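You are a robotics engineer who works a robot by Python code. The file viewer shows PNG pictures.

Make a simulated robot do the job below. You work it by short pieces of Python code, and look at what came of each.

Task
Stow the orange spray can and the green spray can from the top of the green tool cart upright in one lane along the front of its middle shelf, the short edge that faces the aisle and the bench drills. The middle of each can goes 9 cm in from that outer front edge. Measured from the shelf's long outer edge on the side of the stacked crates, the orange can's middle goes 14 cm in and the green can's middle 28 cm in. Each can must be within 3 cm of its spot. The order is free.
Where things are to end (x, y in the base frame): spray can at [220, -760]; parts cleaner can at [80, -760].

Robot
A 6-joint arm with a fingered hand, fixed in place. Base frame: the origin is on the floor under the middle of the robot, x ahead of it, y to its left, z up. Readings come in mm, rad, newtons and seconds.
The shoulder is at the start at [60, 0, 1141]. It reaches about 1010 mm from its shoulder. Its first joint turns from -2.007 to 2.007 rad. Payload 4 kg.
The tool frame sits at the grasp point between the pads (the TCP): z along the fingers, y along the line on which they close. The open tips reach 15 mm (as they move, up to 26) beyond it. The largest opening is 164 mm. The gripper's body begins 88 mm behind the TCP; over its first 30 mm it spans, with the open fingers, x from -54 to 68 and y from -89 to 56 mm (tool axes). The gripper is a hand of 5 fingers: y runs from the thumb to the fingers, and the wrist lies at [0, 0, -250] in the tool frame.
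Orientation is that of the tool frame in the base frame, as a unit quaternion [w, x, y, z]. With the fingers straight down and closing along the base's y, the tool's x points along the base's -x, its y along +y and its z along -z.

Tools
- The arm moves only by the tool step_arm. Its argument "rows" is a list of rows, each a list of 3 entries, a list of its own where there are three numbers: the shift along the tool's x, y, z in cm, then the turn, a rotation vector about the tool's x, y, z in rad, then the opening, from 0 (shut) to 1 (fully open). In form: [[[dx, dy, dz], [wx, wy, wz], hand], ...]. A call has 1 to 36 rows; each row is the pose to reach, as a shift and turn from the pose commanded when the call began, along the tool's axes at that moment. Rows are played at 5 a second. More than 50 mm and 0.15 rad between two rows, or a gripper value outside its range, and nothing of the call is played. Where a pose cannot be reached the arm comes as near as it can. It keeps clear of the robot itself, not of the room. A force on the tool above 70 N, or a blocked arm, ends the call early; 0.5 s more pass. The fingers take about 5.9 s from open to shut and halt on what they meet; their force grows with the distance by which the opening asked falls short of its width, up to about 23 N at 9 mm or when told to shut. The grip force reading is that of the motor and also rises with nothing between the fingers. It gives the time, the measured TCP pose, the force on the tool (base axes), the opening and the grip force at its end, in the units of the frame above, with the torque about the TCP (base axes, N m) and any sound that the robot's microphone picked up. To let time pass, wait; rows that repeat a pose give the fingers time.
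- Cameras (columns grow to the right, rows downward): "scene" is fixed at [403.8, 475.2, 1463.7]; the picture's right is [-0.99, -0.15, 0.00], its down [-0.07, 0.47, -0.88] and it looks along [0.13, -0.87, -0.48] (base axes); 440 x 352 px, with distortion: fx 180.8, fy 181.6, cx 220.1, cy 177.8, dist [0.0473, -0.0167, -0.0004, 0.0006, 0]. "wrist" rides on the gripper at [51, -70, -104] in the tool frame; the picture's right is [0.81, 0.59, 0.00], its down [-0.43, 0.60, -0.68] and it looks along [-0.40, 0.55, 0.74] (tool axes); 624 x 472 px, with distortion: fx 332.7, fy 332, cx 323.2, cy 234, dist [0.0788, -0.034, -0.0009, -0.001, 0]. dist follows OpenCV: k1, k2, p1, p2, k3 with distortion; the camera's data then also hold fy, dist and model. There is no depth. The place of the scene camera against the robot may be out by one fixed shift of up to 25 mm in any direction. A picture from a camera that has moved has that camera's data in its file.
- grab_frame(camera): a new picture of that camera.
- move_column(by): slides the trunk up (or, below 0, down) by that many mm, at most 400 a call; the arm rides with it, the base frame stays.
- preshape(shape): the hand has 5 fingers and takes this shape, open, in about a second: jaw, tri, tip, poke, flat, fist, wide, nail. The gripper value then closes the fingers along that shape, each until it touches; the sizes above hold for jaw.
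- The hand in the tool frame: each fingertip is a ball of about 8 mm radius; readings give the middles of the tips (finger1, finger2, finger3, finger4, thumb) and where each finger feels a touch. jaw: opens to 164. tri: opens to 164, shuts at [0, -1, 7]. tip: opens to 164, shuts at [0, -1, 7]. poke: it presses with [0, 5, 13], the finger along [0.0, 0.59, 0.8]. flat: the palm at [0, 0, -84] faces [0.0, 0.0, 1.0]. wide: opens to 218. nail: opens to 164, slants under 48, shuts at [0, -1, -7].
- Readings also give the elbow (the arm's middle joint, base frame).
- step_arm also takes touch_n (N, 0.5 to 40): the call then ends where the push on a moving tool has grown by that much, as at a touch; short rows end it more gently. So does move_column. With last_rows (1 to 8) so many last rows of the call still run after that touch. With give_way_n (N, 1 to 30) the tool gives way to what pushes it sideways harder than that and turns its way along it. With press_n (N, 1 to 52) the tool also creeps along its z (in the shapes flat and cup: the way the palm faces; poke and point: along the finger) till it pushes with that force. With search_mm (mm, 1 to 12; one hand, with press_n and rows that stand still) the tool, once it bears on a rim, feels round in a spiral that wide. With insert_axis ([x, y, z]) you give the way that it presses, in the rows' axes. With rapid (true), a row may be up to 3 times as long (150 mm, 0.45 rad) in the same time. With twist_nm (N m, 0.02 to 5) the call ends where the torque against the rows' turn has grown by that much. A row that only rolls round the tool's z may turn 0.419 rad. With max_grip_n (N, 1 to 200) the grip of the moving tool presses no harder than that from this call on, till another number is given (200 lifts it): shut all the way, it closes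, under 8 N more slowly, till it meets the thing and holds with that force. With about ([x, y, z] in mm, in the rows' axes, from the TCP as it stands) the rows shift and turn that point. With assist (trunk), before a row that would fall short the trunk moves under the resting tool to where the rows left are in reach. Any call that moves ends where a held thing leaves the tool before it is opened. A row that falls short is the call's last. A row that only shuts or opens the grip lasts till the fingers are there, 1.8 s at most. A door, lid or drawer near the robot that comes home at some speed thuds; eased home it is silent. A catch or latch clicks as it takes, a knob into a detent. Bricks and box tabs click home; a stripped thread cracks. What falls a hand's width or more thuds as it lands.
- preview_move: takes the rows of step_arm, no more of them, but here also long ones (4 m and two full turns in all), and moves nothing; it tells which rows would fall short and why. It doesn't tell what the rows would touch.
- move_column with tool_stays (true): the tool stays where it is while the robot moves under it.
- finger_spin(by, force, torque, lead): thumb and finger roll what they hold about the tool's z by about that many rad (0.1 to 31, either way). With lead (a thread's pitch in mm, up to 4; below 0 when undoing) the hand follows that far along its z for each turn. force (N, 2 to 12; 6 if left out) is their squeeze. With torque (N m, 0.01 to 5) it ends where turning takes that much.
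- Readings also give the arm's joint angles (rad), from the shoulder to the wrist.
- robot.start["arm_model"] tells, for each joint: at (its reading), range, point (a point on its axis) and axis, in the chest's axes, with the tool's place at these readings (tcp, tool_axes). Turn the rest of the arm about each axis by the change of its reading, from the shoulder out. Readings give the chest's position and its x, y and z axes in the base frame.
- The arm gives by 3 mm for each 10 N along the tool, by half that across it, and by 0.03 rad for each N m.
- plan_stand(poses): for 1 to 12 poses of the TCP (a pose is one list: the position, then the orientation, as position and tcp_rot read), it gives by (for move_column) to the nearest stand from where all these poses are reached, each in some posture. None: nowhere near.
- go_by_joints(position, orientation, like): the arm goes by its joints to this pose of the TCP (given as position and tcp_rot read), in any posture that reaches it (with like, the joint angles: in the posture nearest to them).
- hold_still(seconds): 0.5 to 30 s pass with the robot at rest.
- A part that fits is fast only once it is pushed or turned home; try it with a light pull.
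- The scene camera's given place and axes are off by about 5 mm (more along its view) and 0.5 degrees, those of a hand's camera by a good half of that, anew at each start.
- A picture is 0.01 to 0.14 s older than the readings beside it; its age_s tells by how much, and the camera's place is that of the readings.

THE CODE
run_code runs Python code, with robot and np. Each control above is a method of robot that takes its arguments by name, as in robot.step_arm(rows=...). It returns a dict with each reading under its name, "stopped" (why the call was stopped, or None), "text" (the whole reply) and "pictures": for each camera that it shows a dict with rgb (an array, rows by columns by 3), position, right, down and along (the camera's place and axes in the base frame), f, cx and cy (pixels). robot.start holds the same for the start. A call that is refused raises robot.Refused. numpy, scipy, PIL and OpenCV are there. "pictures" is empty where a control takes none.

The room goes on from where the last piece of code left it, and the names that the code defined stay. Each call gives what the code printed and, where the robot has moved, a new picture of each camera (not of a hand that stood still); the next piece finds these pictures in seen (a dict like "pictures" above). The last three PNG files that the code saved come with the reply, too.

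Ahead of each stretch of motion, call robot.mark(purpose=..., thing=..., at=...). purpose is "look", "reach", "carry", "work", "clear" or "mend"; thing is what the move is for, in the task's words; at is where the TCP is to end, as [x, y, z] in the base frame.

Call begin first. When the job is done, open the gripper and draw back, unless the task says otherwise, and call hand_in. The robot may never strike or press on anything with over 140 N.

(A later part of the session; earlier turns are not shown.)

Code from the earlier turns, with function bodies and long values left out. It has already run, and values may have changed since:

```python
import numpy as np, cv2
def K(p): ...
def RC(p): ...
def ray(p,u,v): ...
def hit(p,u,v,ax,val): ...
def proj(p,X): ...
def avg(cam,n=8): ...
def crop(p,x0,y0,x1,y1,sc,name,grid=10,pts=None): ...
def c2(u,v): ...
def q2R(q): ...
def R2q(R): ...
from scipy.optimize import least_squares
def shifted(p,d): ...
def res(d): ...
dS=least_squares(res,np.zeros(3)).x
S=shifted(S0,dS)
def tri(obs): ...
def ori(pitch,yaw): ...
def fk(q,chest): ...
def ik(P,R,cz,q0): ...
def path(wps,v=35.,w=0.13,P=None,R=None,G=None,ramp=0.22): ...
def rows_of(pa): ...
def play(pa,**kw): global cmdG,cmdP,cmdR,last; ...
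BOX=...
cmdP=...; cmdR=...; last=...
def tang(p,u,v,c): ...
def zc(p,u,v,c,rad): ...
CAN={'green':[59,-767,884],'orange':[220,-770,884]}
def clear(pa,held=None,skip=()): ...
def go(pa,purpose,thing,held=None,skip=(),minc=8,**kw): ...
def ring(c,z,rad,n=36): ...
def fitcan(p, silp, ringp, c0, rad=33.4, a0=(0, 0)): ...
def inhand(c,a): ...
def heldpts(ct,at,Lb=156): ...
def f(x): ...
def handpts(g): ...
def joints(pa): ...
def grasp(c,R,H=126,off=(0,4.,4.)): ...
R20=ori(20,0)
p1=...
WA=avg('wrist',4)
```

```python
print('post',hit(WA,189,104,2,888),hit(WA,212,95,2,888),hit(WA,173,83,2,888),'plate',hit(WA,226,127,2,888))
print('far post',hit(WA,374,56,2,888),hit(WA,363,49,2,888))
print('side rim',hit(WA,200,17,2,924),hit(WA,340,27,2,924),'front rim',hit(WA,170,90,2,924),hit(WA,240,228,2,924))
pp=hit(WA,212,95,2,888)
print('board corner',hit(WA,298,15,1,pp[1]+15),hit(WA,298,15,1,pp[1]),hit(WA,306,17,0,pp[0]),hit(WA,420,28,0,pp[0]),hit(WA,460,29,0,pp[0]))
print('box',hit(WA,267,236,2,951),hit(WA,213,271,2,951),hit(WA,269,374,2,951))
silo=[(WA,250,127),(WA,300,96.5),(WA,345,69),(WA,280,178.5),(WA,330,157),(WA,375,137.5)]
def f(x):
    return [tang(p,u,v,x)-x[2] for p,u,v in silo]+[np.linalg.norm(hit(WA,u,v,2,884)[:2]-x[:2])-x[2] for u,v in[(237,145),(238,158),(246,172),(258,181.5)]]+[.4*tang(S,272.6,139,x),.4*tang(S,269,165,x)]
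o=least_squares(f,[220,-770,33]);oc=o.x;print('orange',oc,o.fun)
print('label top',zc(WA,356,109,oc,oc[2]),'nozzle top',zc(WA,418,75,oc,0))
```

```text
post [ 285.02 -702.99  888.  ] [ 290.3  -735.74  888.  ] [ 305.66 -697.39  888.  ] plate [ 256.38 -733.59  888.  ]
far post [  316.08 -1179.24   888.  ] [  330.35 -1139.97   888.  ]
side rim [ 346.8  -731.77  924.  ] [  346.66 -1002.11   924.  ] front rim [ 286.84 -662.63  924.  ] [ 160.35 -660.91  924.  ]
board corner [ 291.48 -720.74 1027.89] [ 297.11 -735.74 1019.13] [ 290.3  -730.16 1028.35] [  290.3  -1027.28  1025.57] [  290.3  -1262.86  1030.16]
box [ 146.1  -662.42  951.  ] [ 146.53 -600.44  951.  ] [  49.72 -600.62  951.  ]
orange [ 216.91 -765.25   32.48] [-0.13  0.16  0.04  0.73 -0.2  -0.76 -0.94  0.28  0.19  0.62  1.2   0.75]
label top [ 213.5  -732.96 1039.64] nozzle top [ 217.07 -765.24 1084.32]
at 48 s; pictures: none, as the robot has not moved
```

```python
BOX['pole']=([285,-738,871],[318,-698,2000]);BOX['board']=([285,-1250,1020],[318,-715,2000]);CAN['orange']=[218,-767,884]
Ro=ori(20,30);G=grasp(CAN['orange'],Ro,H=123,off=(0,-4,5.5));fw=np.array([np.sin(np.radians(30)),-np.cos(np.radians(30)),0])
print(G,clear([(G,Ro,.63)]))
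A=G-50*fw+[0,0,58]
go(path([(G-130*fw+[8,0,75],Ro,.63),(A,Ro,.63)],v=26,G=.63),'reach','orange spray can')
WB=avg('wrist',3);crop(WB,130,60,480,300,4,'a.png',10,pts=np.vstack([ring(CAN['orange'],884,33),ring(CAN['orange'],1040.5,33),ring(CAN['orange'],1084,8,12)]))
```

```text
[ 211.95 -764.52 1007.  ] {'top': (17.9, 'f4', [212.0, -765.0, 1007.0]), 'toplip': (20.1, 'f4', [212.0, -765.0, 1007.0]), 'box': (31.5, 'f4', [212.0, -765.0, 1007.0]), 'pole': (10.2, 'f5', [212.0, -765.0, 1007.0]), 'board': (15.8, 'f5', [212.0, -765.0, 1007.0]), 'orange': (11.1, 'f2', [212.0, -765.0, 1007.0])}
8 rows {'box': (25.1, 'f4', [159.0, -676.0, 1077.0]), 'toplip': (36.9, 'f4', [187.0, -721.0, 1065.0]), 'pole': (35.1, 'f5', [187.0, -721.0, 1065.0]), 'board': (38.7, 'f5', [187.0, -721.0, 1065.0]), 'orange': (32.9, 'f5', [187.0, -721.0, 1065.0]), 'top': (75.9, 'f4', [187.0, -721.0, 1065.0])}
every row is in reach
t: 49.7
position: [185.0, -717.7, 1067.1]
tcp_rot: [0.286, 0.709, -0.408, 0.498]
force: [0.2, 0.4, 0.2]
ft_torque: [-0.01, -0.03, -0.02]
finger_gap: 103.4
gripper_force: 0.1
shape: tri
fingertips: [[113.4, -37.5, -11.3], [34.8, 49.8, 5.8], [-34.9, 48.3, 6.4], [-111.2, -36.1, -9.1], [0.4, -60.3, 6.6]]
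joint angles: [1.557, 0.532, 0.0, 1.869, -0.887, -0.637, 2.161]
elbow: [62.1, -209.8, 1426.0]
joints allow a turn about the tool's z of: [0.873, -5.061]
trunk travel left (down, up): [-669.0, 321.0]
chest position: [0.1, -2.4, 1141.8]
chest axes: [[1.0, 0.0, 0.0003], [0.0, 1.0, 0.0013], [-0.0003, -0.0013, 1.0]]
cmd [ 186.95 -721.22 1065.  ] rot err [-0.1  -0.11  0.2 ]
at 50 s; pictures: scene, wrist, a.png
```

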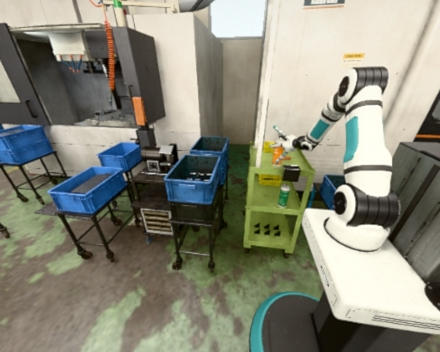

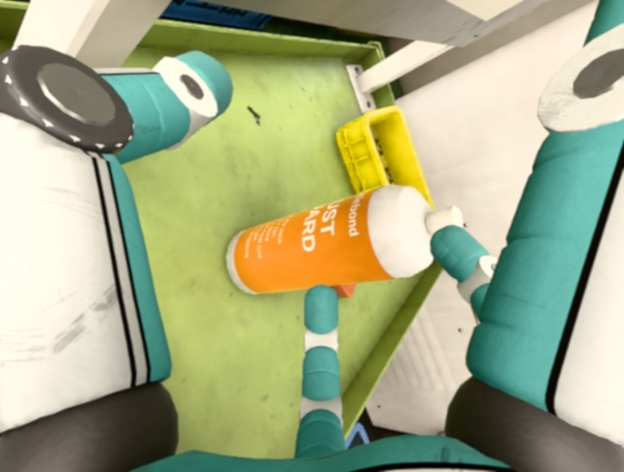

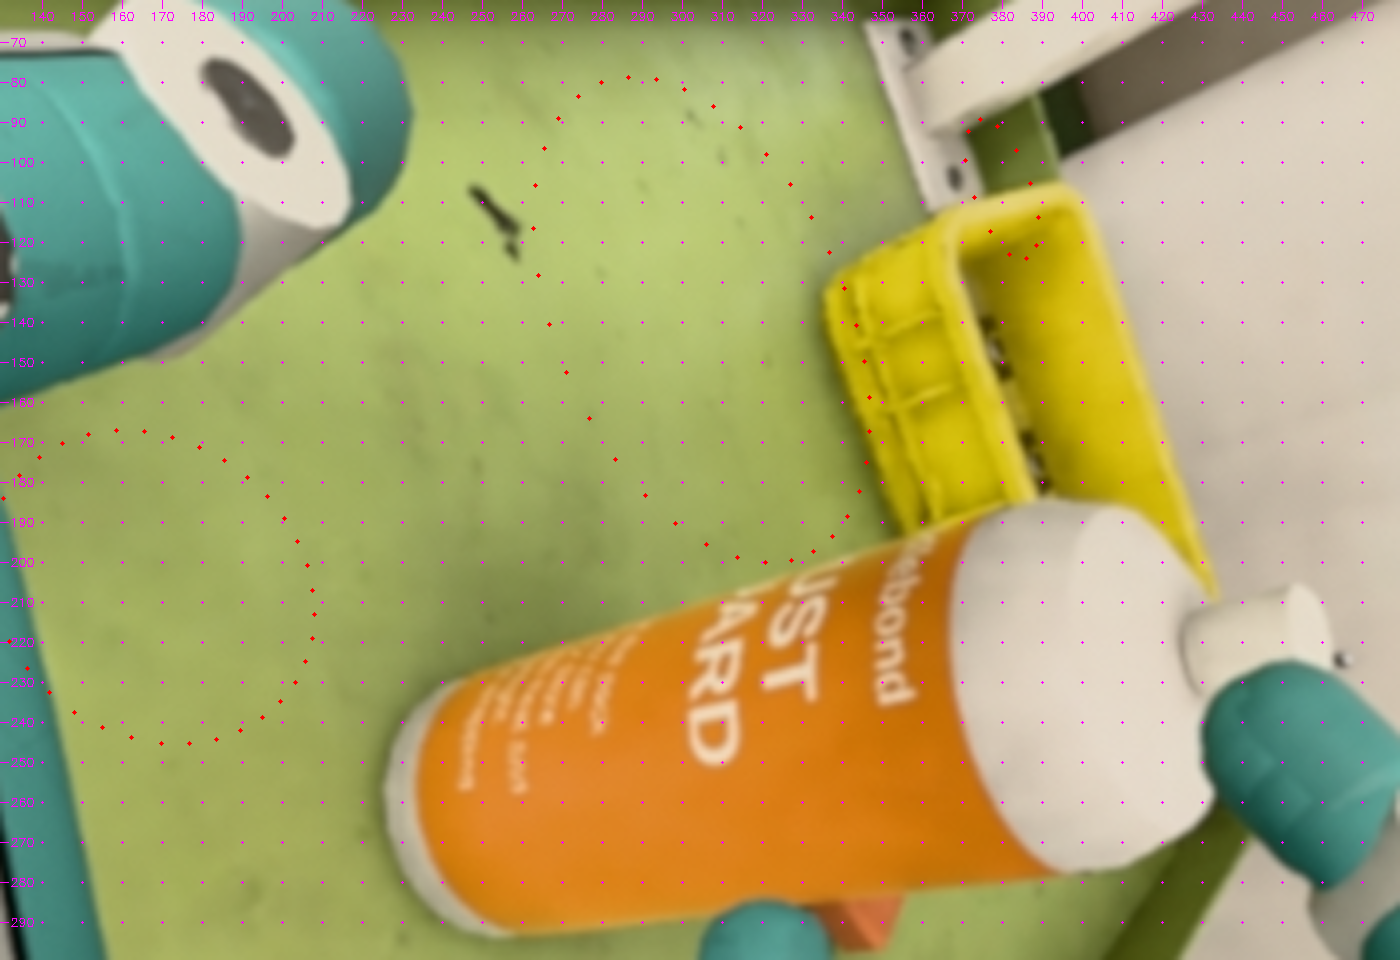

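```python
WB=avg('wrist',3);SB=shifted(avg('scene',4),dS)
silo=[(WB,246,229),(WB,300,212),(WB,370,189),(WB,260,292.5),(WB,300,288),(WB,390,278.5)]
def f(x):
    return [tang(p,u,v,x)-x[2] for p,u,v in silo]+[np.linalg.norm(hit(WB,u,v,2,884)[:2]-x[:2])-x[2] for u,v in[(229,242),(225.5,258),(230,277),(241,289.5)]]
o=least_squares(f,[170,-830,33]);oc=o.x;print('orange',oc,o.fun)
print('label top',zc(WB,369,238,oc,oc[2]),'nozzle top',zc(WB,457,219,oc,0))
print('scratch',hit(WA,298,85,2,884),hit(WB,248,106,2,884),tri([(WA,298,85),(WB,248,106)]))
print('far plate',hit(WA,363,49,2,888),hit(WB,346,66,2,888))
crop(SB,235,120,335,260,7,'a.png',5,pts=np.vstack([ring(oc,884,33,12),ring(CAN['green'],709,33,12)]));crop(S,235,120,335,260,7,'b.png',5)
crop(WB,130,60,480,300,3,'c.png',20,pts=np.vstack([ring(oc,884,33),ring(oc,1040.5,33),ring(oc,1084,8,12)]))
```

```text
orange [ 141.94 -819.69   32.65] [-0.77 -0.11  1.01  0.05 -0.11 -0.18 -0.07 -0.22  0.05  0.34]
label top [ 150.58 -788.21 1039.88] nozzle top [ 141.78 -819.64 1084.65]
scratch [ 288.05 -897.03  884.  ] [ 290.24 -900.03  884.  ] (array([ 290.8 , -905.25,  878.77]), [1.1, 1.1])
far plate [  330.35 -1139.97   888.  ] [  330.02 -1143.08   888.  ]
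at 50 s; pictures: a.png, b.png, c.png
```

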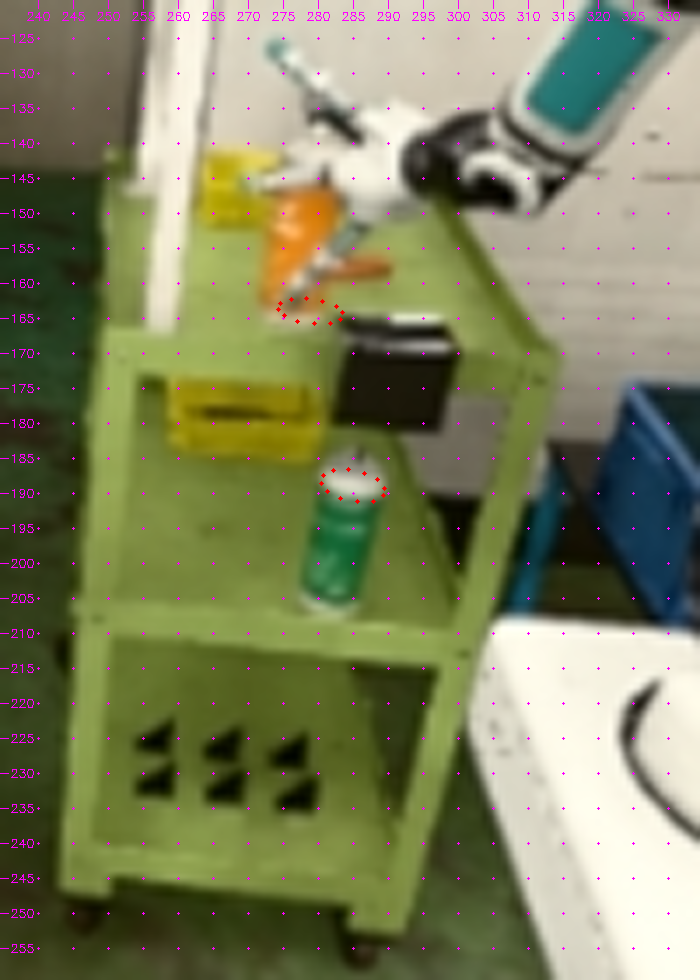

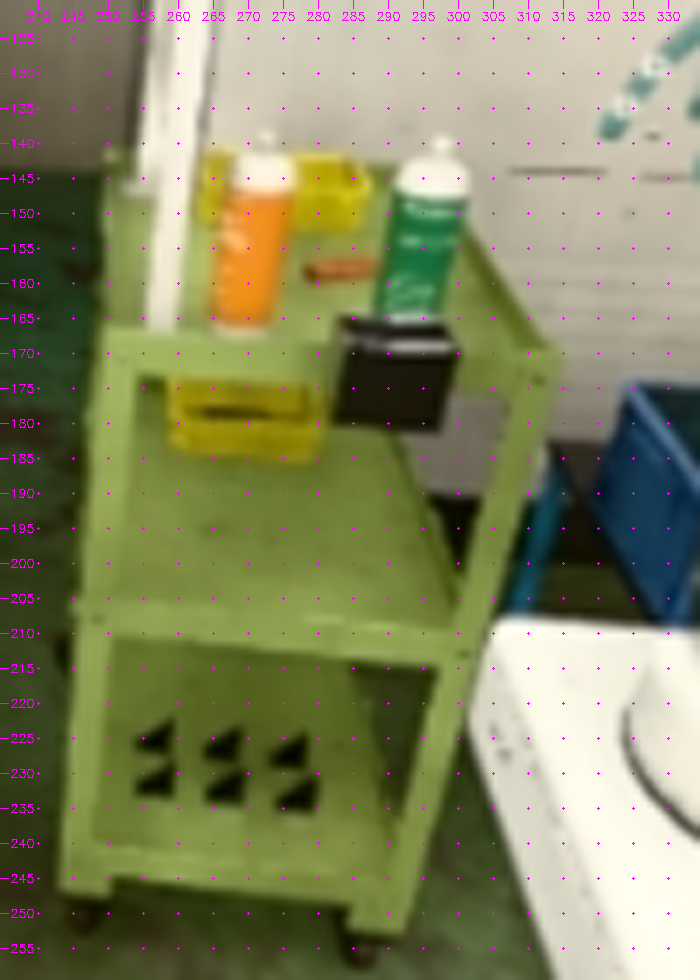

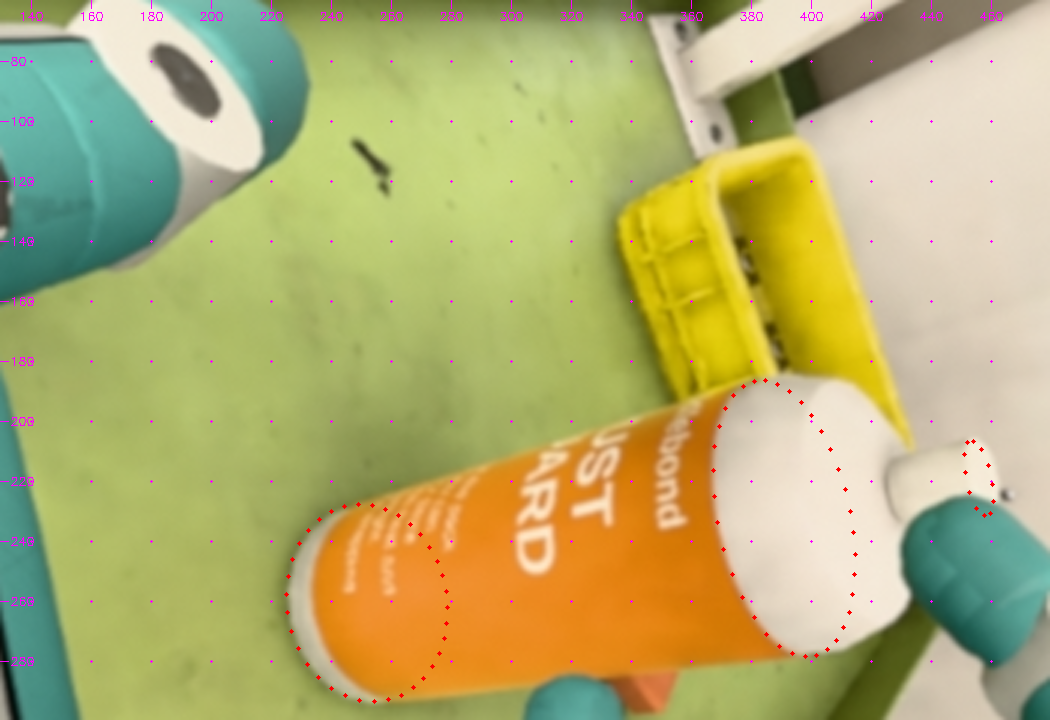

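```python
WB2=avg('wrist',3);SB=shifted(avg('scene',4),dS)
crop(SB,255,130,305,175,20,'a.png',5,pts=np.vstack([ring(oc,884,33,24),ring(oc,1000,33,24)]))
crop(WB2,130,60,480,300,3,'c.png',20,pts=np.vstack([ring(oc,884,33),ring(oc,1040.5,33),ring(oc,1084,8,12)]))
print(WB['position'],WB2['position'])
```

```text
[ 204.7 -613.8 1150.5] [ 204.7 -613.8 1150.5]
at 50 s; pictures: a.png, c.png
```

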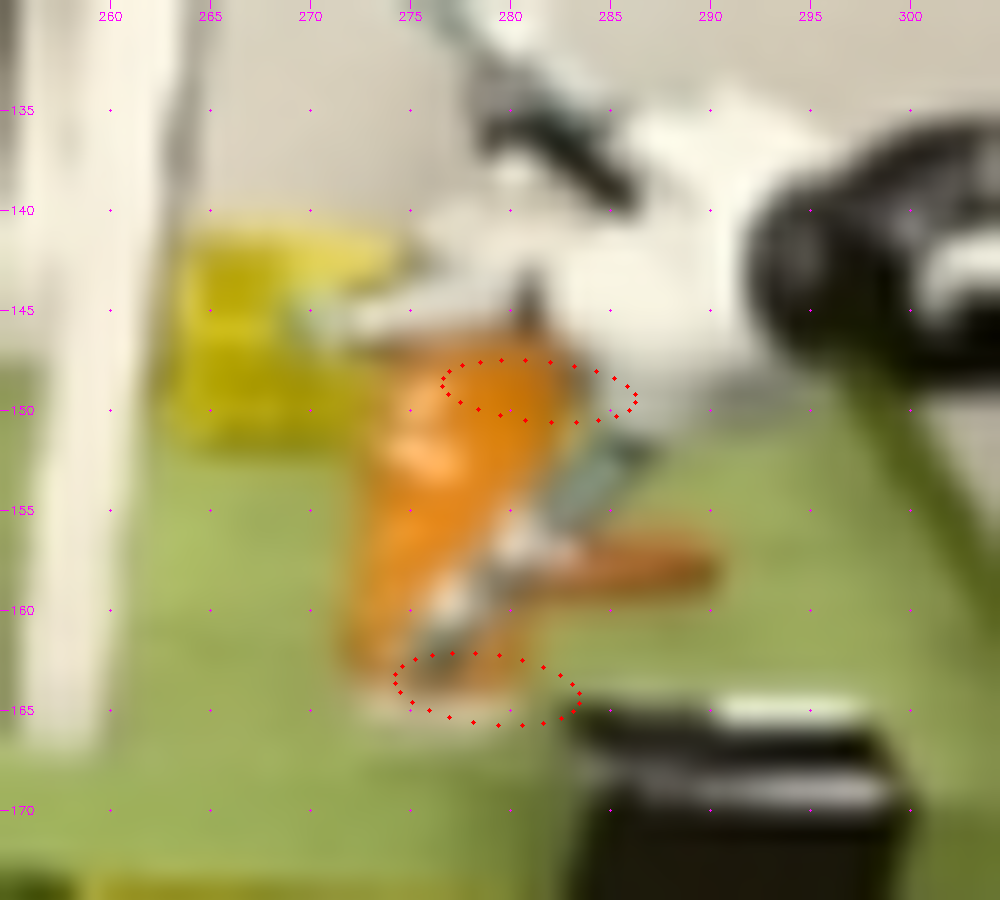

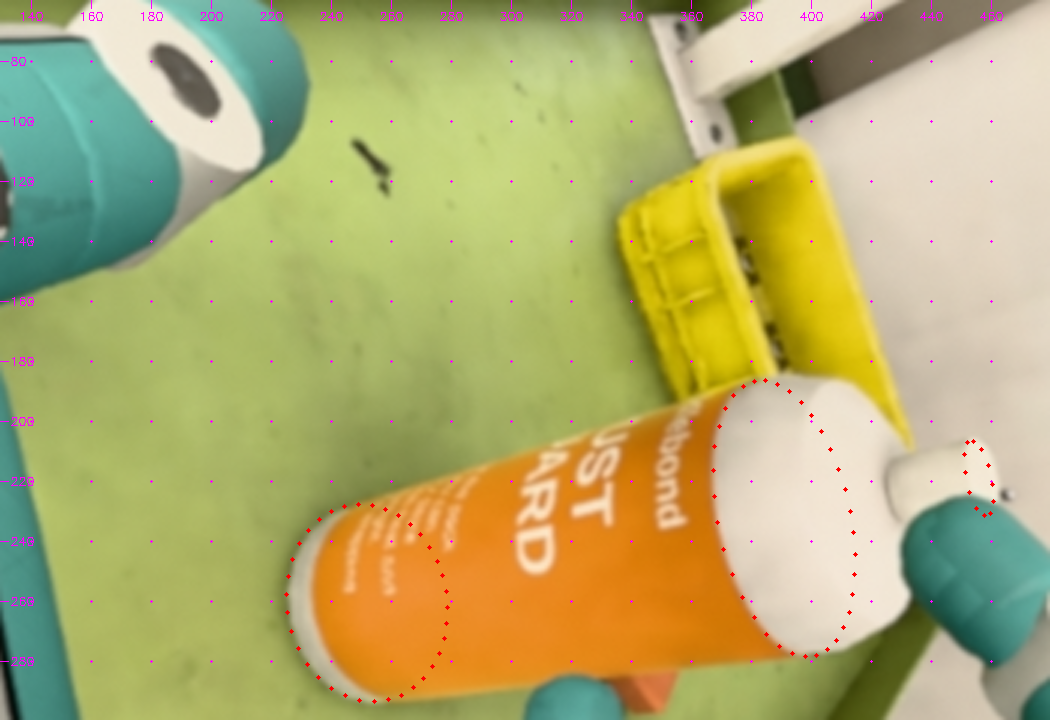

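```python
print(WB2['age_s'],SB['age_s'])
last=robot.hold_still(seconds=0.8);print(last['text'])
WB2=avg('wrist',3);SB=shifted(avg('scene',4),dS)
crop(SB,255,130,305,175,16,'a.png',5,pts=np.vstack([ring(oc,884,33,24),ring(oc,1000,33,24)]))
crop(WB2,180,130,530,370,4,'c.png',10,pts=np.vstack([ring(oc,884,33),ring(oc,1040.5,33),ring(oc,1084,8,12)]))
```

```text
0.026 0.123
t: 50.5
position: [184.7, -717.6, 1067.3]
tcp_rot: [0.286, 0.709, -0.408, 0.498]
force: [0.1, 0.9, -1.1]
mean force: [-0.13, -0.01, -0.1]
ft_torque: [0.01, -0.02, -0.01]
finger_gap: 103.5
gripper_force: 0.1
shape: tri
fingertips: [[113.4, -37.5, -11.3], [34.8, 49.8, 5.8], [-34.9, 48.3, 6.4], [-112.3, -36.2, -10.2], [0.4, -60.3, 6.6]]
joint angles: [1.557, 0.531, 0.0, 1.869, -0.887, -0.637, 2.161]
elbow: [62.1, -209.8, 1426.0]
trunk travel left (down, up): [-669.0, 321.0]
chest position: [0.1, -2.3, 1141.8]
chest axes: [[1.0, 0.0, 0.0003], [0.0, 1.0, 0.0013], [-0.0003, -0.0013, 1.0]]
at 51 s; pictures: scene, wrist, a.png, c.png
```

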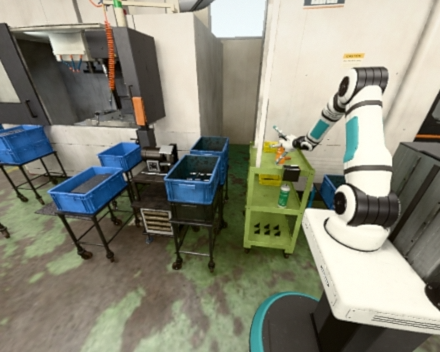

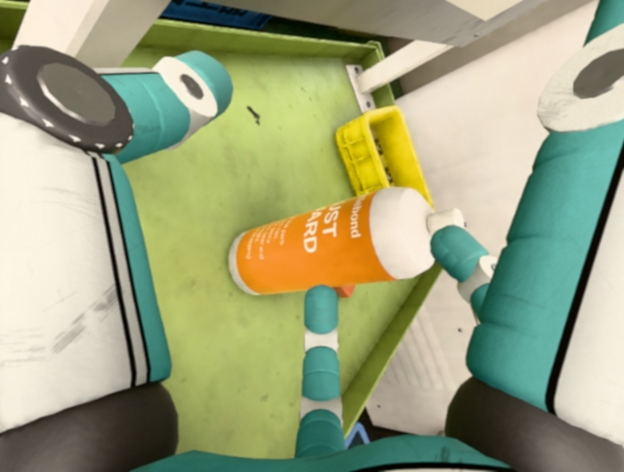

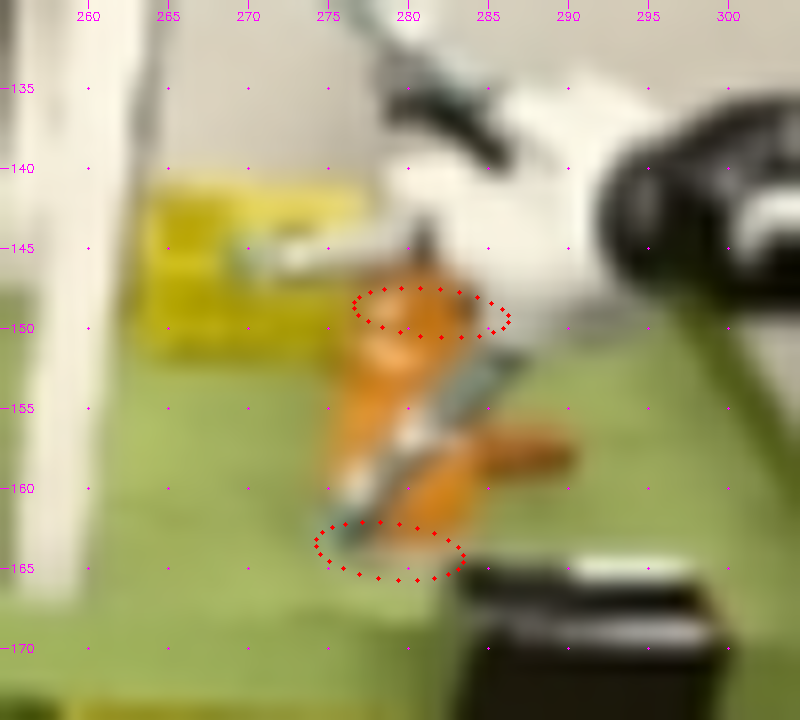

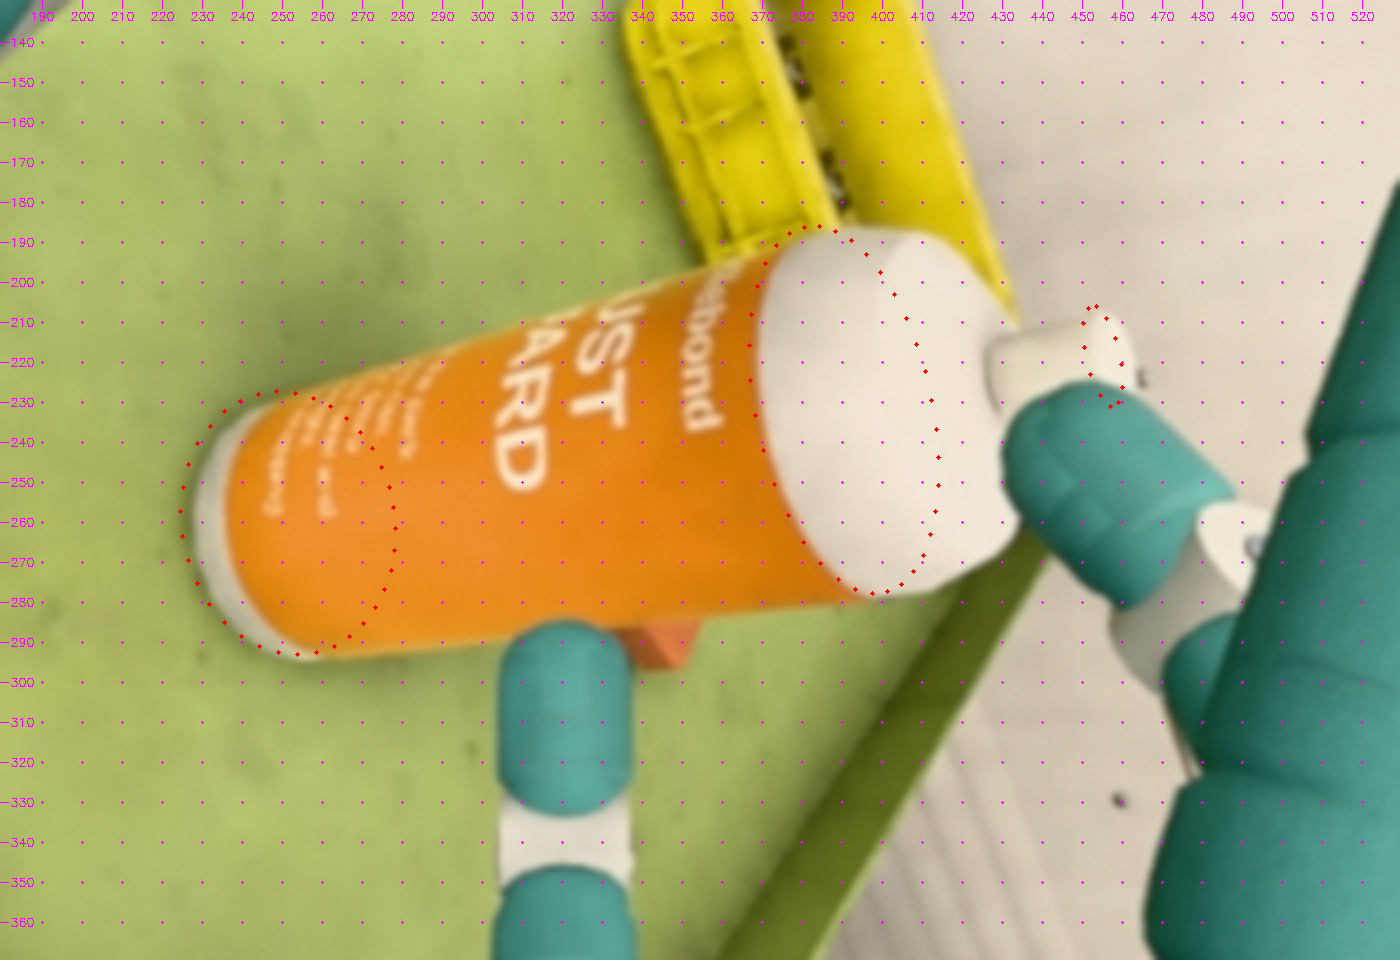

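```python
silo=[(WB2,246,230.5),(WB2,300,213.7),(WB2,370,191),(WB2,262,294),(WB2,300,289.7),(WB2,390,279.7)]
def f(x):
    return [tang(p,u,v,x)-x[2] for p,u,v in silo]+[np.linalg.norm(hit(WB2,u,v,2,884)[:2]-x[:2])-x[2] for u,v in[(231,244),(228,260),(232,278),(243,291)]]
oc=least_squares(f,[140,-822,33]).x;print(oc)
CAN['orange']=[oc[0],oc[1],884]
Ro=ori(20,8);G=grasp(CAN['orange'],Ro,H=123,off=(0,3,5.5));print(G)
go(path([(G+[2,48,42],ori(20,14),.8),(G,Ro,.8)],v=16,w=.07,G=.8),'reach','orange spray can')
WC=avg('wrist',3);crop(WC,110,60,540,380,3,'a.png',20,pts=np.vstack([ring(oc,884,33),ring(oc,1040.5,33),ring(oc,1084,8,12)]))
```

```text
[ 139.5  -821.8    33.04]
[ 141.75 -816.27 1007.  ]
11 rows {'top': (15.4, 'f4', [142.0, -816.0, 1007.0]), 'toplip': (32.6, 'f4', [165.0, -738.0, 1062.0]), 'box': (23.0, 'f4', [154.0, -749.0, 1058.0]), 'pole': (25.7, 'f5', [184.0, -723.0, 1065.0]), 'board': (32.0, 'f5', [184.0, -723.0, 1065.0]), 'orange': (11.7, 'f2', [142.0, -814.0, 1009.0])}
every row is in reach
t: 53.4
position: [140.6, -812.4, 1008.8]
tcp_rot: [0.372, 0.621, -0.536, 0.435]
force: [-0.3, 0.0, 0.8]
ft_torque: [-0.02, -0.02, 0.01]
finger_gap: 130.1
gripper_force: 0.0
shape: tri
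fingertips: [[113.4, -37.5, -11.3], [42.1, 58.6, 7.2], [-43.1, 58.3, 6.8], [-113.1, -37.4, -11.1], [-0.3, -74.5, 7.8]]
joint angles: [1.492, 0.782, 0.0, 1.606, -0.15, -0.471, 1.684]
elbow: [81.3, -276.7, 1364.3]
joints allow a turn about the tool's z of: [1.222, -4.712]
trunk travel left (down, up): [-669.0, 321.0]
chest position: [0.2, -2.8, 1141.8]
chest axes: [[1.0, 0.0, 0.0001], [0.0, 1.0, 0.0016], [-0.0001, -0.0016, 1.0]]
cmd [ 141.75 -816.27 1007.  ] rot err [ 0.22 -0.22  0.58]
at 53 s; pictures: scene, wrist, a.png
```

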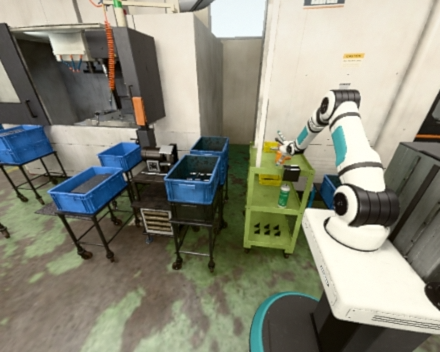

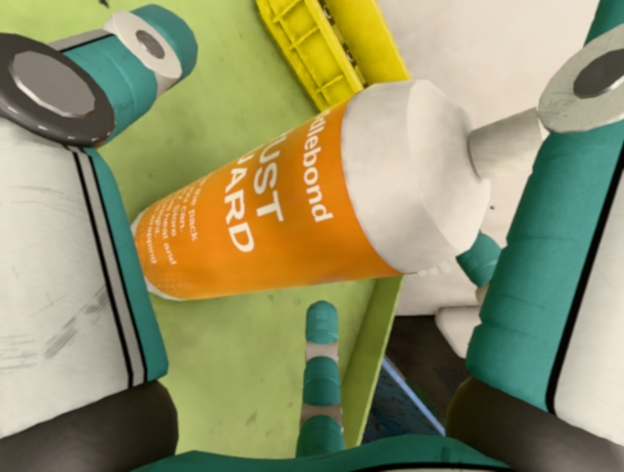

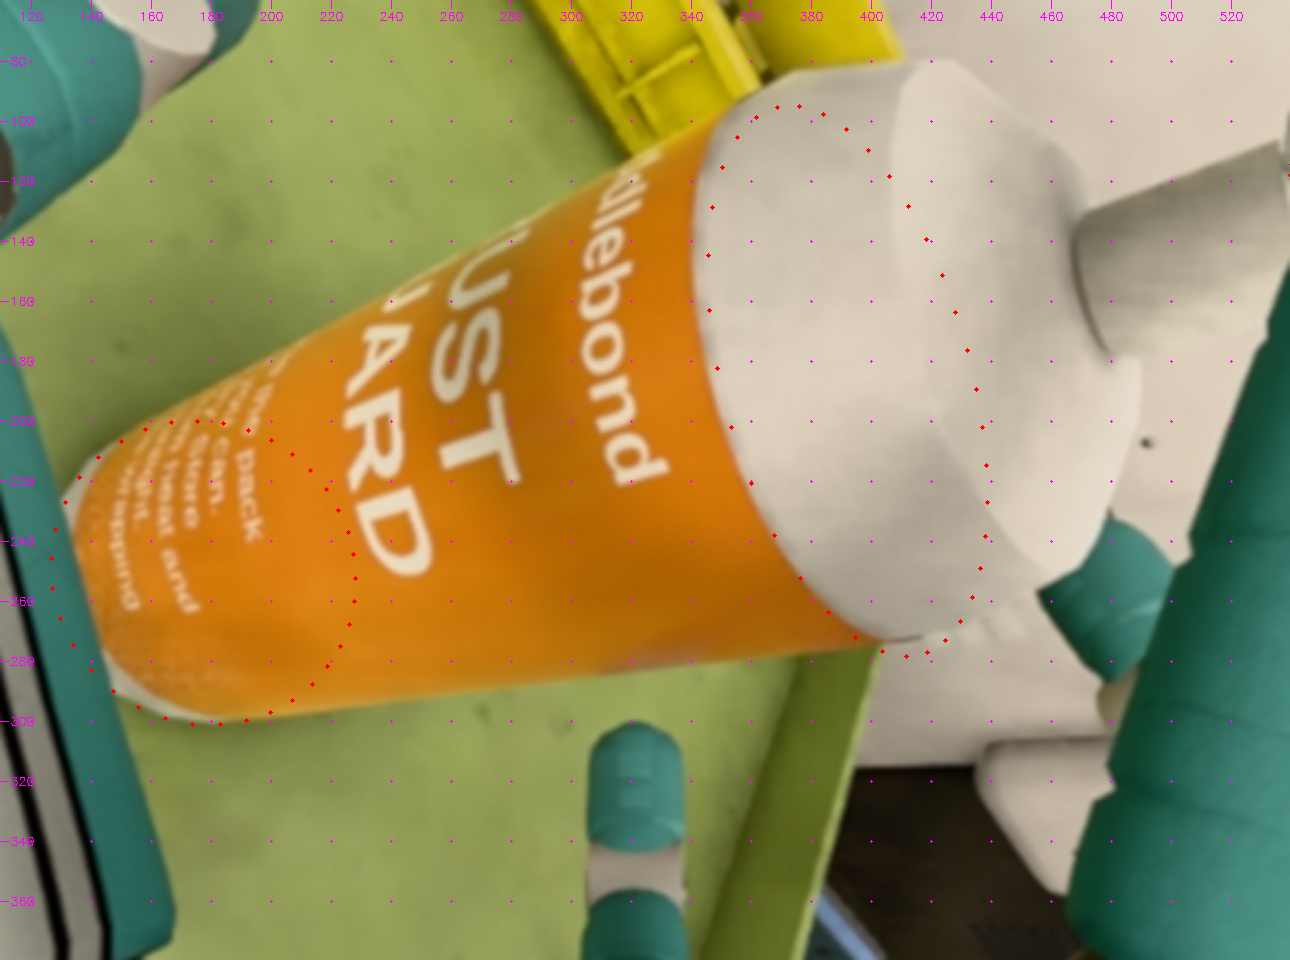

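```python
c,a,e=fitcan(WC,[(150,204),(215,169),(290,128),(345,99),(190,299),(250,292.5),(320,284),(395,275)],[(346,106),(341,130),(342,165),(350,202),(364,235),(384,262)],[141,-822,1040]);print(c,np.degrees(a[:2]),e)
mid=c-a*35;ct,at=inhand(np.array([mid[0],mid[1],1040.5]),np.array([0,0,1.]));m=ct-at*ct[0]/at[0];print('axis in the hand',m)
fw=np.array([np.sin(np.radians(8)),-np.cos(np.radians(8)),0]);d=fw*(m[2]-5.8)*np.cos(np.radians(20))+[0,0,-2];print(d)
if np.linalg.norm(d)<10 and abs(m[1])<8:
    Gc=cmdP+d;robot.mark(purpose='reach',thing='orange spray can',at=Gc.tolist());play([(Gc,cmdR,.6),(Gc,cmdR,0.),(Gc,cmdR,0.)])
```

```text
[ 141.51 -822.57 1039.98] [ 0.43 -0.01] [-0.16  0.15  0.26 -0.18 -0.1   0.22  0.01 -0.24  0.03 -0.15 -0.16  0.04  0.14  0.15]
axis in the hand [ 0.    0.89 10.81]
[ 0.66 -4.67 -2.  ]
t: 57.6
position: [141.0, -819.5, 1005.3]
tcp_rot: [0.374, 0.617, -0.538, 0.435]
force: [0.8, -0.3, 0.4]
mean force: [0.49, 0.06, -0.08]
ft_torque: [0.1, 0.03, -0.02]
finger_gap: 67.8
gripper_force: 23.0
shape: tri
fingertips: [[95.8, -31.4, 1.5], [27.1, 37.3, 6.6], [-25.9, 38.0, 5.8], [-95.3, -30.8, 1.6], [0.3, -34.7, 5.7]]
touch: [-, [25.8, 33.5, 3.8], [-25.1, 32.9, 8.3], -, [0.6, -31.1, 6.3]]
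joint angles: [1.489, 0.796, 0.0, 1.585, -0.127, -0.466, 1.67]
elbow: [82.4, -277.6, 1359.6]
joints allow a turn about the tool's z of: [1.222, -4.712]
trunk travel left (down, up): [-669.0, 321.0]
chest position: [0.3, -2.8, 1141.8]
chest axes: [[1.0, 0.0, 0.0001], [0.0, 1.0, 0.0017], [-0.0001, -0.0017, 1.0]]
cmd [ 142.41 -820.93 1005.  ] rot err [ 0.01 -0.38  0.09]
at 58 s; pictures: scene, wrist
```

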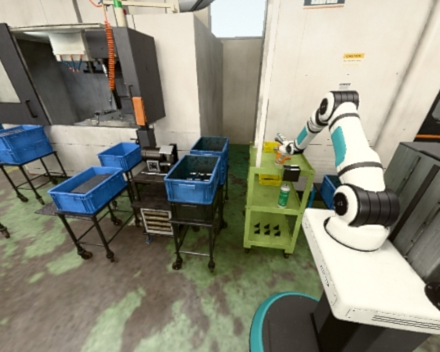

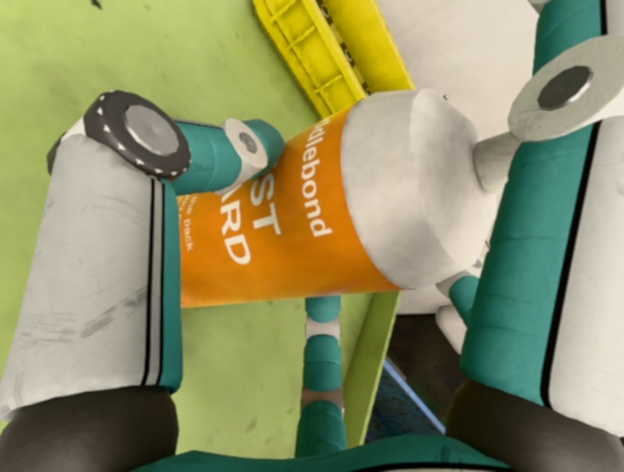

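```python
ct,at=inhand(np.array([mid[0],mid[1],1040.5]),np.array([0,0,1.]));HO=heldpts(ct,at);CAN.pop('orange');print(ct,at)
go(path([(cmdP+[0,8,40],Ro,0.),([152,-750,1098],ori(20,9),0.)],v=18),'carry','orange spray can',held=HO,skip=('top',))
```

```text
[34.13 -0.05 -9.13] [ 0.94 -0.01 -0.34]
10 rows {'toplip': (69.5, 'f4', [142.0, -821.0, 1009.0]), 'box': (51.5, 'body', [142.0, -821.0, 1009.0]), 'pole': (60.4, 'cam', [147.0, -777.0, 1085.0]), 'board': (62.6, 'cam', [143.0, -802.0, 1064.0])}
every row is in reach
t: 60.1
position: [150.8, -745.8, 1098.4]
tcp_rot: [0.372, 0.621, -0.533, 0.439]
force: [0.2, -0.6, -4.0]
ft_torque: [0.02, 0.0, 0.02]
finger_gap: 67.2
gripper_force: 22.8
shape: tri
fingertips: [[88.8, -28.9, 5.3], [26.4, 38.1, 6.7], [-26.2, 37.0, 7.0], [-88.6, -29.6, 5.0], [-0.4, -35.7, 5.6]]
touch: [-, [26.4, 33.8, 4.2], [-24.7, 31.8, 8.1], -, [-0.2, -30.9, 6.3]]
joint angles: [1.468, 0.478, 0.0, 1.857, -0.131, -0.426, 1.676]
elbow: [78.7, -196.0, 1438.1]
joints allow a turn about the tool's z of: [1.222, -4.712]
trunk travel left (down, up): [-669.0, 321.0]
chest position: [0.3, -2.6, 1141.8]
chest axes: [[1.0, 0.0, 0.0001], [0.0, 1.0, 0.0015], [-0.0001, -0.0015, 1.0]]
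cmd [ 152. -750. 1098.] rot err [-0.17 -0.37 -0.04]
at 60 s; pictures: scene, wrist
```

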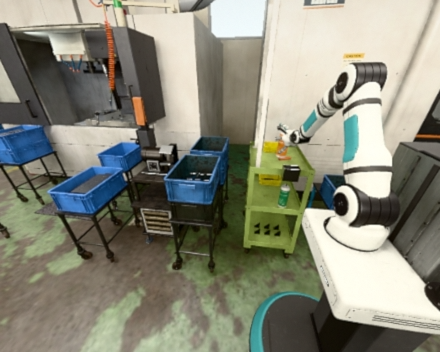

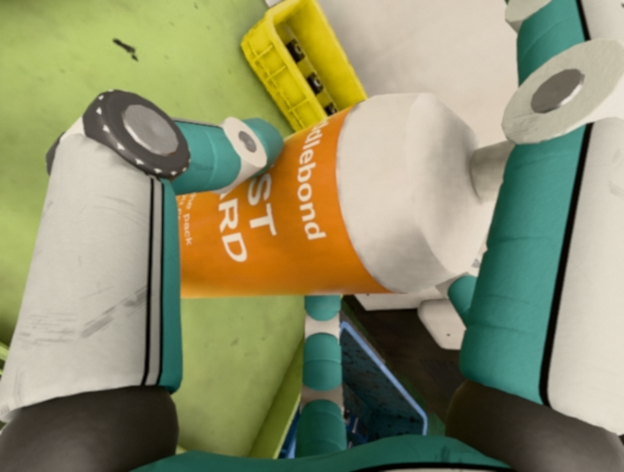

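```python
def fit_orange(p,c0,show=None):
    im=p['rgb'].astype(float);k=cv2.GaussianBlur((im[...,0]-im[...,1])/(im[...,0]+20),(0,0),.8)
    def edge(vals):
        hi=np.median(vals[:3]);i=np.argmax(vals<.13);hi=np.max(vals[max(0,i-5):i+1]);lo=np.min(vals[i:i+4]);th=(hi+max(lo,0))/2
        j=max(0,i-5)+np.argmax(vals[max(0,i-5):i+4]<th);return j-1+(vals[j-1]-th)/(vals[j-1]-vals[j])
    silp=[(u,275+edge(k[275:340,u])) for u in (195,215,255,275,295,350,360)]
    silp+=[(u,v0-edge(k[v0:60:-1,u])) for u,v0 in ((290,150),(294,148),(330,135),(335,130))]
    ringp=[(331+edge(k[v,331:420]),v) for v in (135,150,170,190,210,230,250,268)]
    c,a,e=fitcan(p,silp,ringp,c0)
    if show:
        e1=np.cross(a,[0,1,0]);e1/=np.linalg.norm(e1);e2=np.cross(a,e1)
        crop(p,160,60,540,340,3,show,0,pts=[c+a*h+33.4*(np.cos(t)*e1+np.sin(t)*e2) for h in (0,-60,-120) for t in np.linspace(0,6.28,36)])
    return c,a,e
WD=avg('wrist',3);c,a,e=fit_orange(WD,np.array(last['position'])+[0,-3,35],'a.png');print(c,np.degrees(a[:2]),e)
ct,at=inhand(c,a);print(ct,at,'axis at x=0',ct-at*ct[0]/at[0],'pitch for upright',np.degrees(np.arctan2(-at[2],at[0])))
for t in np.array(last['fingertips']):
    e_=t-ct;e_=e_-at*(e_@at);print(np.linalg.norm(e_).round(1),np.degrees(np.arctan2(np.hypot(e_[0],e_[2])*np.sign(e_[2]),abs(e_[1]))).round())
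```

```text
[ 150.85 -747.1  1135.76] [2.06 5.94] [ 0.31  0.13 -0.17 -0.39 -0.4   0.67 -0.43 -0.33 -0.18  0.72  0.02 -0.21 -0.25 -0.17 -0.19  0.02  0.09  0.29  0.43]
[ 35.59  -0.07 -11.43] [ 0.9  -0.06 -0.43] axis at x=0 [0.   2.2  5.43] pitch for upright 25.33977675760658
46.2 55.0
39.2 19.0
34.7 -17.0
52.8 -47.0
37.9 3.0
at 60 s; pictures: a.png
```

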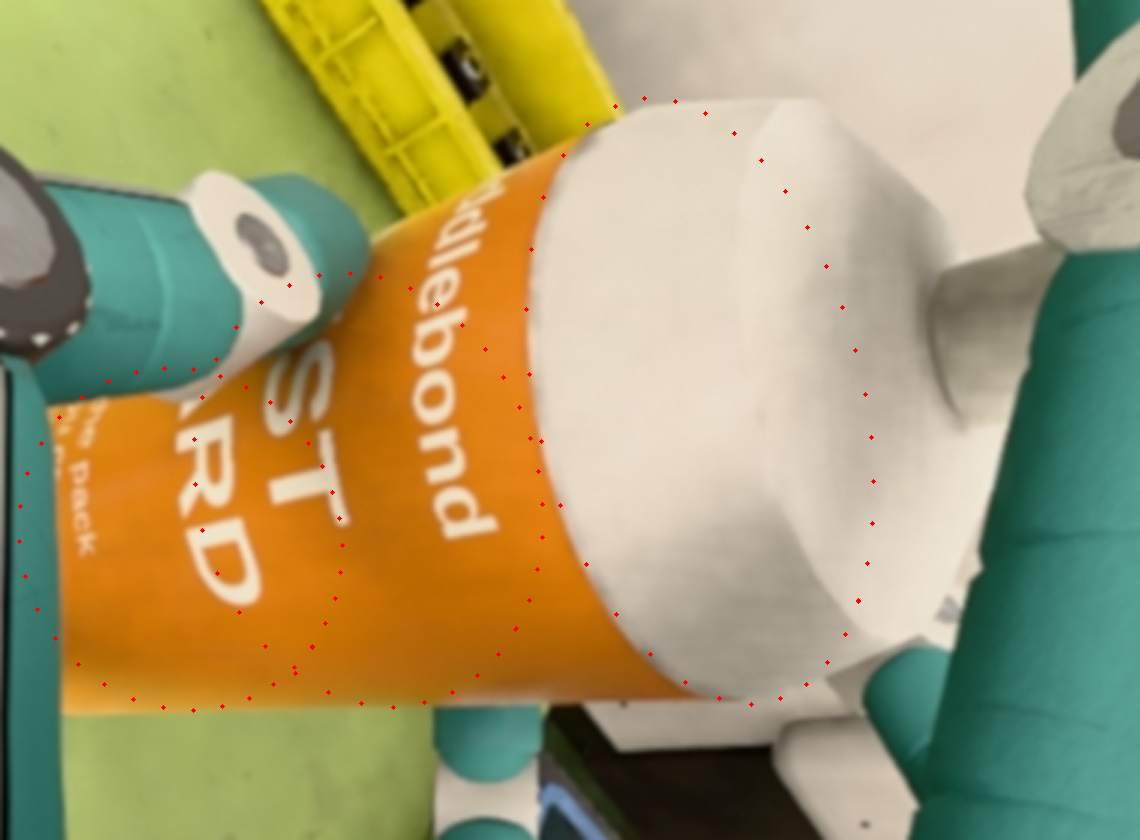

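```python
last=robot.hold_still(seconds=1.0);print(last['finger_gap'],last['gripper_force'],last['touch'],last['position'])
WE=avg('wrist',3);c,a,e=fit_orange(WE,np.array(last['position'])+[0,-3,35]);print(c,np.degrees(a[:2]))
ct,at=inhand(c,a);print(ct,at,np.degrees(np.arctan2(-at[2],at[0])))
def track(A,B):
    pts=np.array([[[188,235]],[[236,250]],[[262,225]],[[315,230]],[[306,170]]],np.float32)
    n,st,_=cv2.calcOpticalFlowPyrLK(np.ascontiguousarray(A['rgb'][...,2]),np.ascontiguousarray(B['rgb'][...,2]),pts,None,winSize=(17,17),maxLevel=1);return (n-pts)[:,0]
print(track(WD,WE))
```

```text
67.2 23.0 [None, [25.9, 33.0, 3.4], [-25.7, 30.6, 9.1], None, [0.4, -30.3, 6.7]] [150.6, -745.9, 1098.6]
[ 150.93 -746.91 1136.12] [1.99 6.22]
[ 35.66  -0.39 -11.7 ] [ 0.9  -0.06 -0.43] 25.625834482148278
[[-1.04 -1.01]
 [-1.19 -0.93]
 [-1.03 -0.96]
 [-1.18 -0.78]
 [-0.91 -0.94]]
at 61 s; pictures: scene, wrist
```

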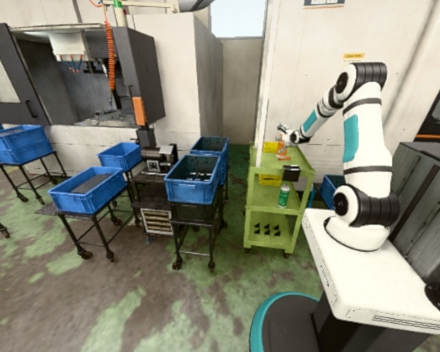

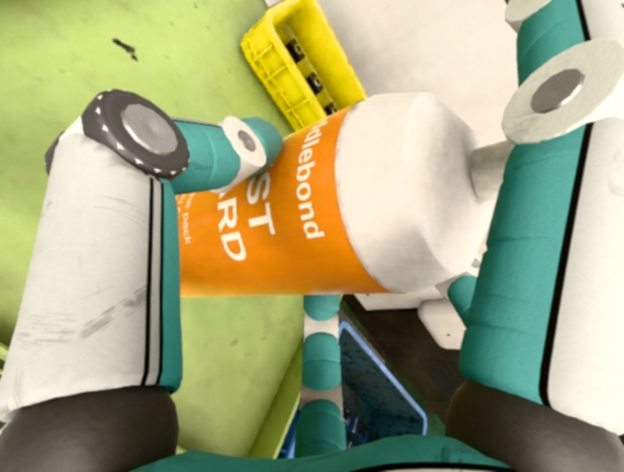

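```python
at[1]=-.02;at/=np.linalg.norm(at);HO=heldpts(ct,at)
Rc=ori(25,13)
pa=path([([176,-615,1098],ori(23,11),0.),([194,-545,1050],ori(24,13),0.),([203,-545,810],ori(24,13),0.),([208,-595,737],Rc,0.)],v=33)
if go(pa,'carry','orange spray can',held=HO):
    WF=avg('wrist',3);c,a,e=fit_orange(WF,np.array(last['position'])+[0,-3,35],'a.png');print(c,np.degrees(a[:2]),e,'foot',c-156.5*a)
    ct,at=inhand(c,a);print(ct,at,np.degrees(np.arctan2(-at[2],at[0])),track(WE,WF))
```

```text
22 rows {'toplip': (49.0, 'f1', [208.0, -593.0, 739.0]), 'box': (15.2, 'can', [185.0, -574.0, 1084.0]), 'pole': (67.0, 'cam', [152.0, -747.0, 1098.0]), 'board': (72.2, 'f5', [160.0, -697.0, 1098.0]), 'top': (49.7, 'f1', [208.0, -593.0, 739.0]), 'midlip': (43.4, 'can', [208.0, -595.0, 737.0]), 'mid': (73.4, 'can', [208.0, -595.0, 737.0]), 'postL': (74.8, 'f1', [208.0, -595.0, 737.0])}
every row is in reach
t: 65.9
position: [209.2, -593.9, 736.4]
tcp_rot: [0.335, 0.659, -0.524, 0.422]
force: [0.5, 0.5, -3.7]
ft_torque: [0.0, 0.03, 0.02]
finger_gap: 66.6
gripper_force: 23.5
shape: tri
fingertips: [[88.8, -28.9, 5.3], [27.2, 36.9, 6.3], [-25.6, 34.3, 6.6], [-88.6, -29.6, 5.0], [0.2, -36.5, 5.6]]
touch: [-, [26.0, 31.6, 4.1], [-26.0, 30.7, 8.8], -, [-0.2, -31.7, 6.1]]
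joint angles: [1.314, 1.159, 0.0, 1.97, 0.026, -1.127, 1.573]
elbow: [145.7, -327.3, 1243.8]
joints allow a turn about the tool's z of: [1.396, -4.538]
trunk travel left (down, up): [-669.0, 321.0]
chest position: [-0.2, -2.2, 1140.6]
chest axes: [[1.0, 0.0, -0.0003], [0.0, 1.0, 0.0016], [0.0003, -0.0016, 1.0]]
cmd [ 208. -595.  737.] rot err [-0.22 -0.09  0.05]
[ 209.78 -597.64  769.31] [ 0.24 -1.01] [-0.19 -0.16  0.64  0.17 -0.18 -0.24 -0.11 -0.18  0.03  0.08  0.1   0.05 -0.08 -0.14 -0.03  0.08 -0.02  0.05  0.11] foot [ 209.12 -594.88  612.83]
[ 31.46   0.26 -10.36] [ 0.92 -0.   -0.4 ] 23.72949630962328 [[-0.52 -2.17]
 [-1.29 -1.92]
 [-1.88 -1.46]
 [-2.24 -1.34]
 [-2.06 -1.65]]
at 66 s; pictures: scene, wrist, a.png
```

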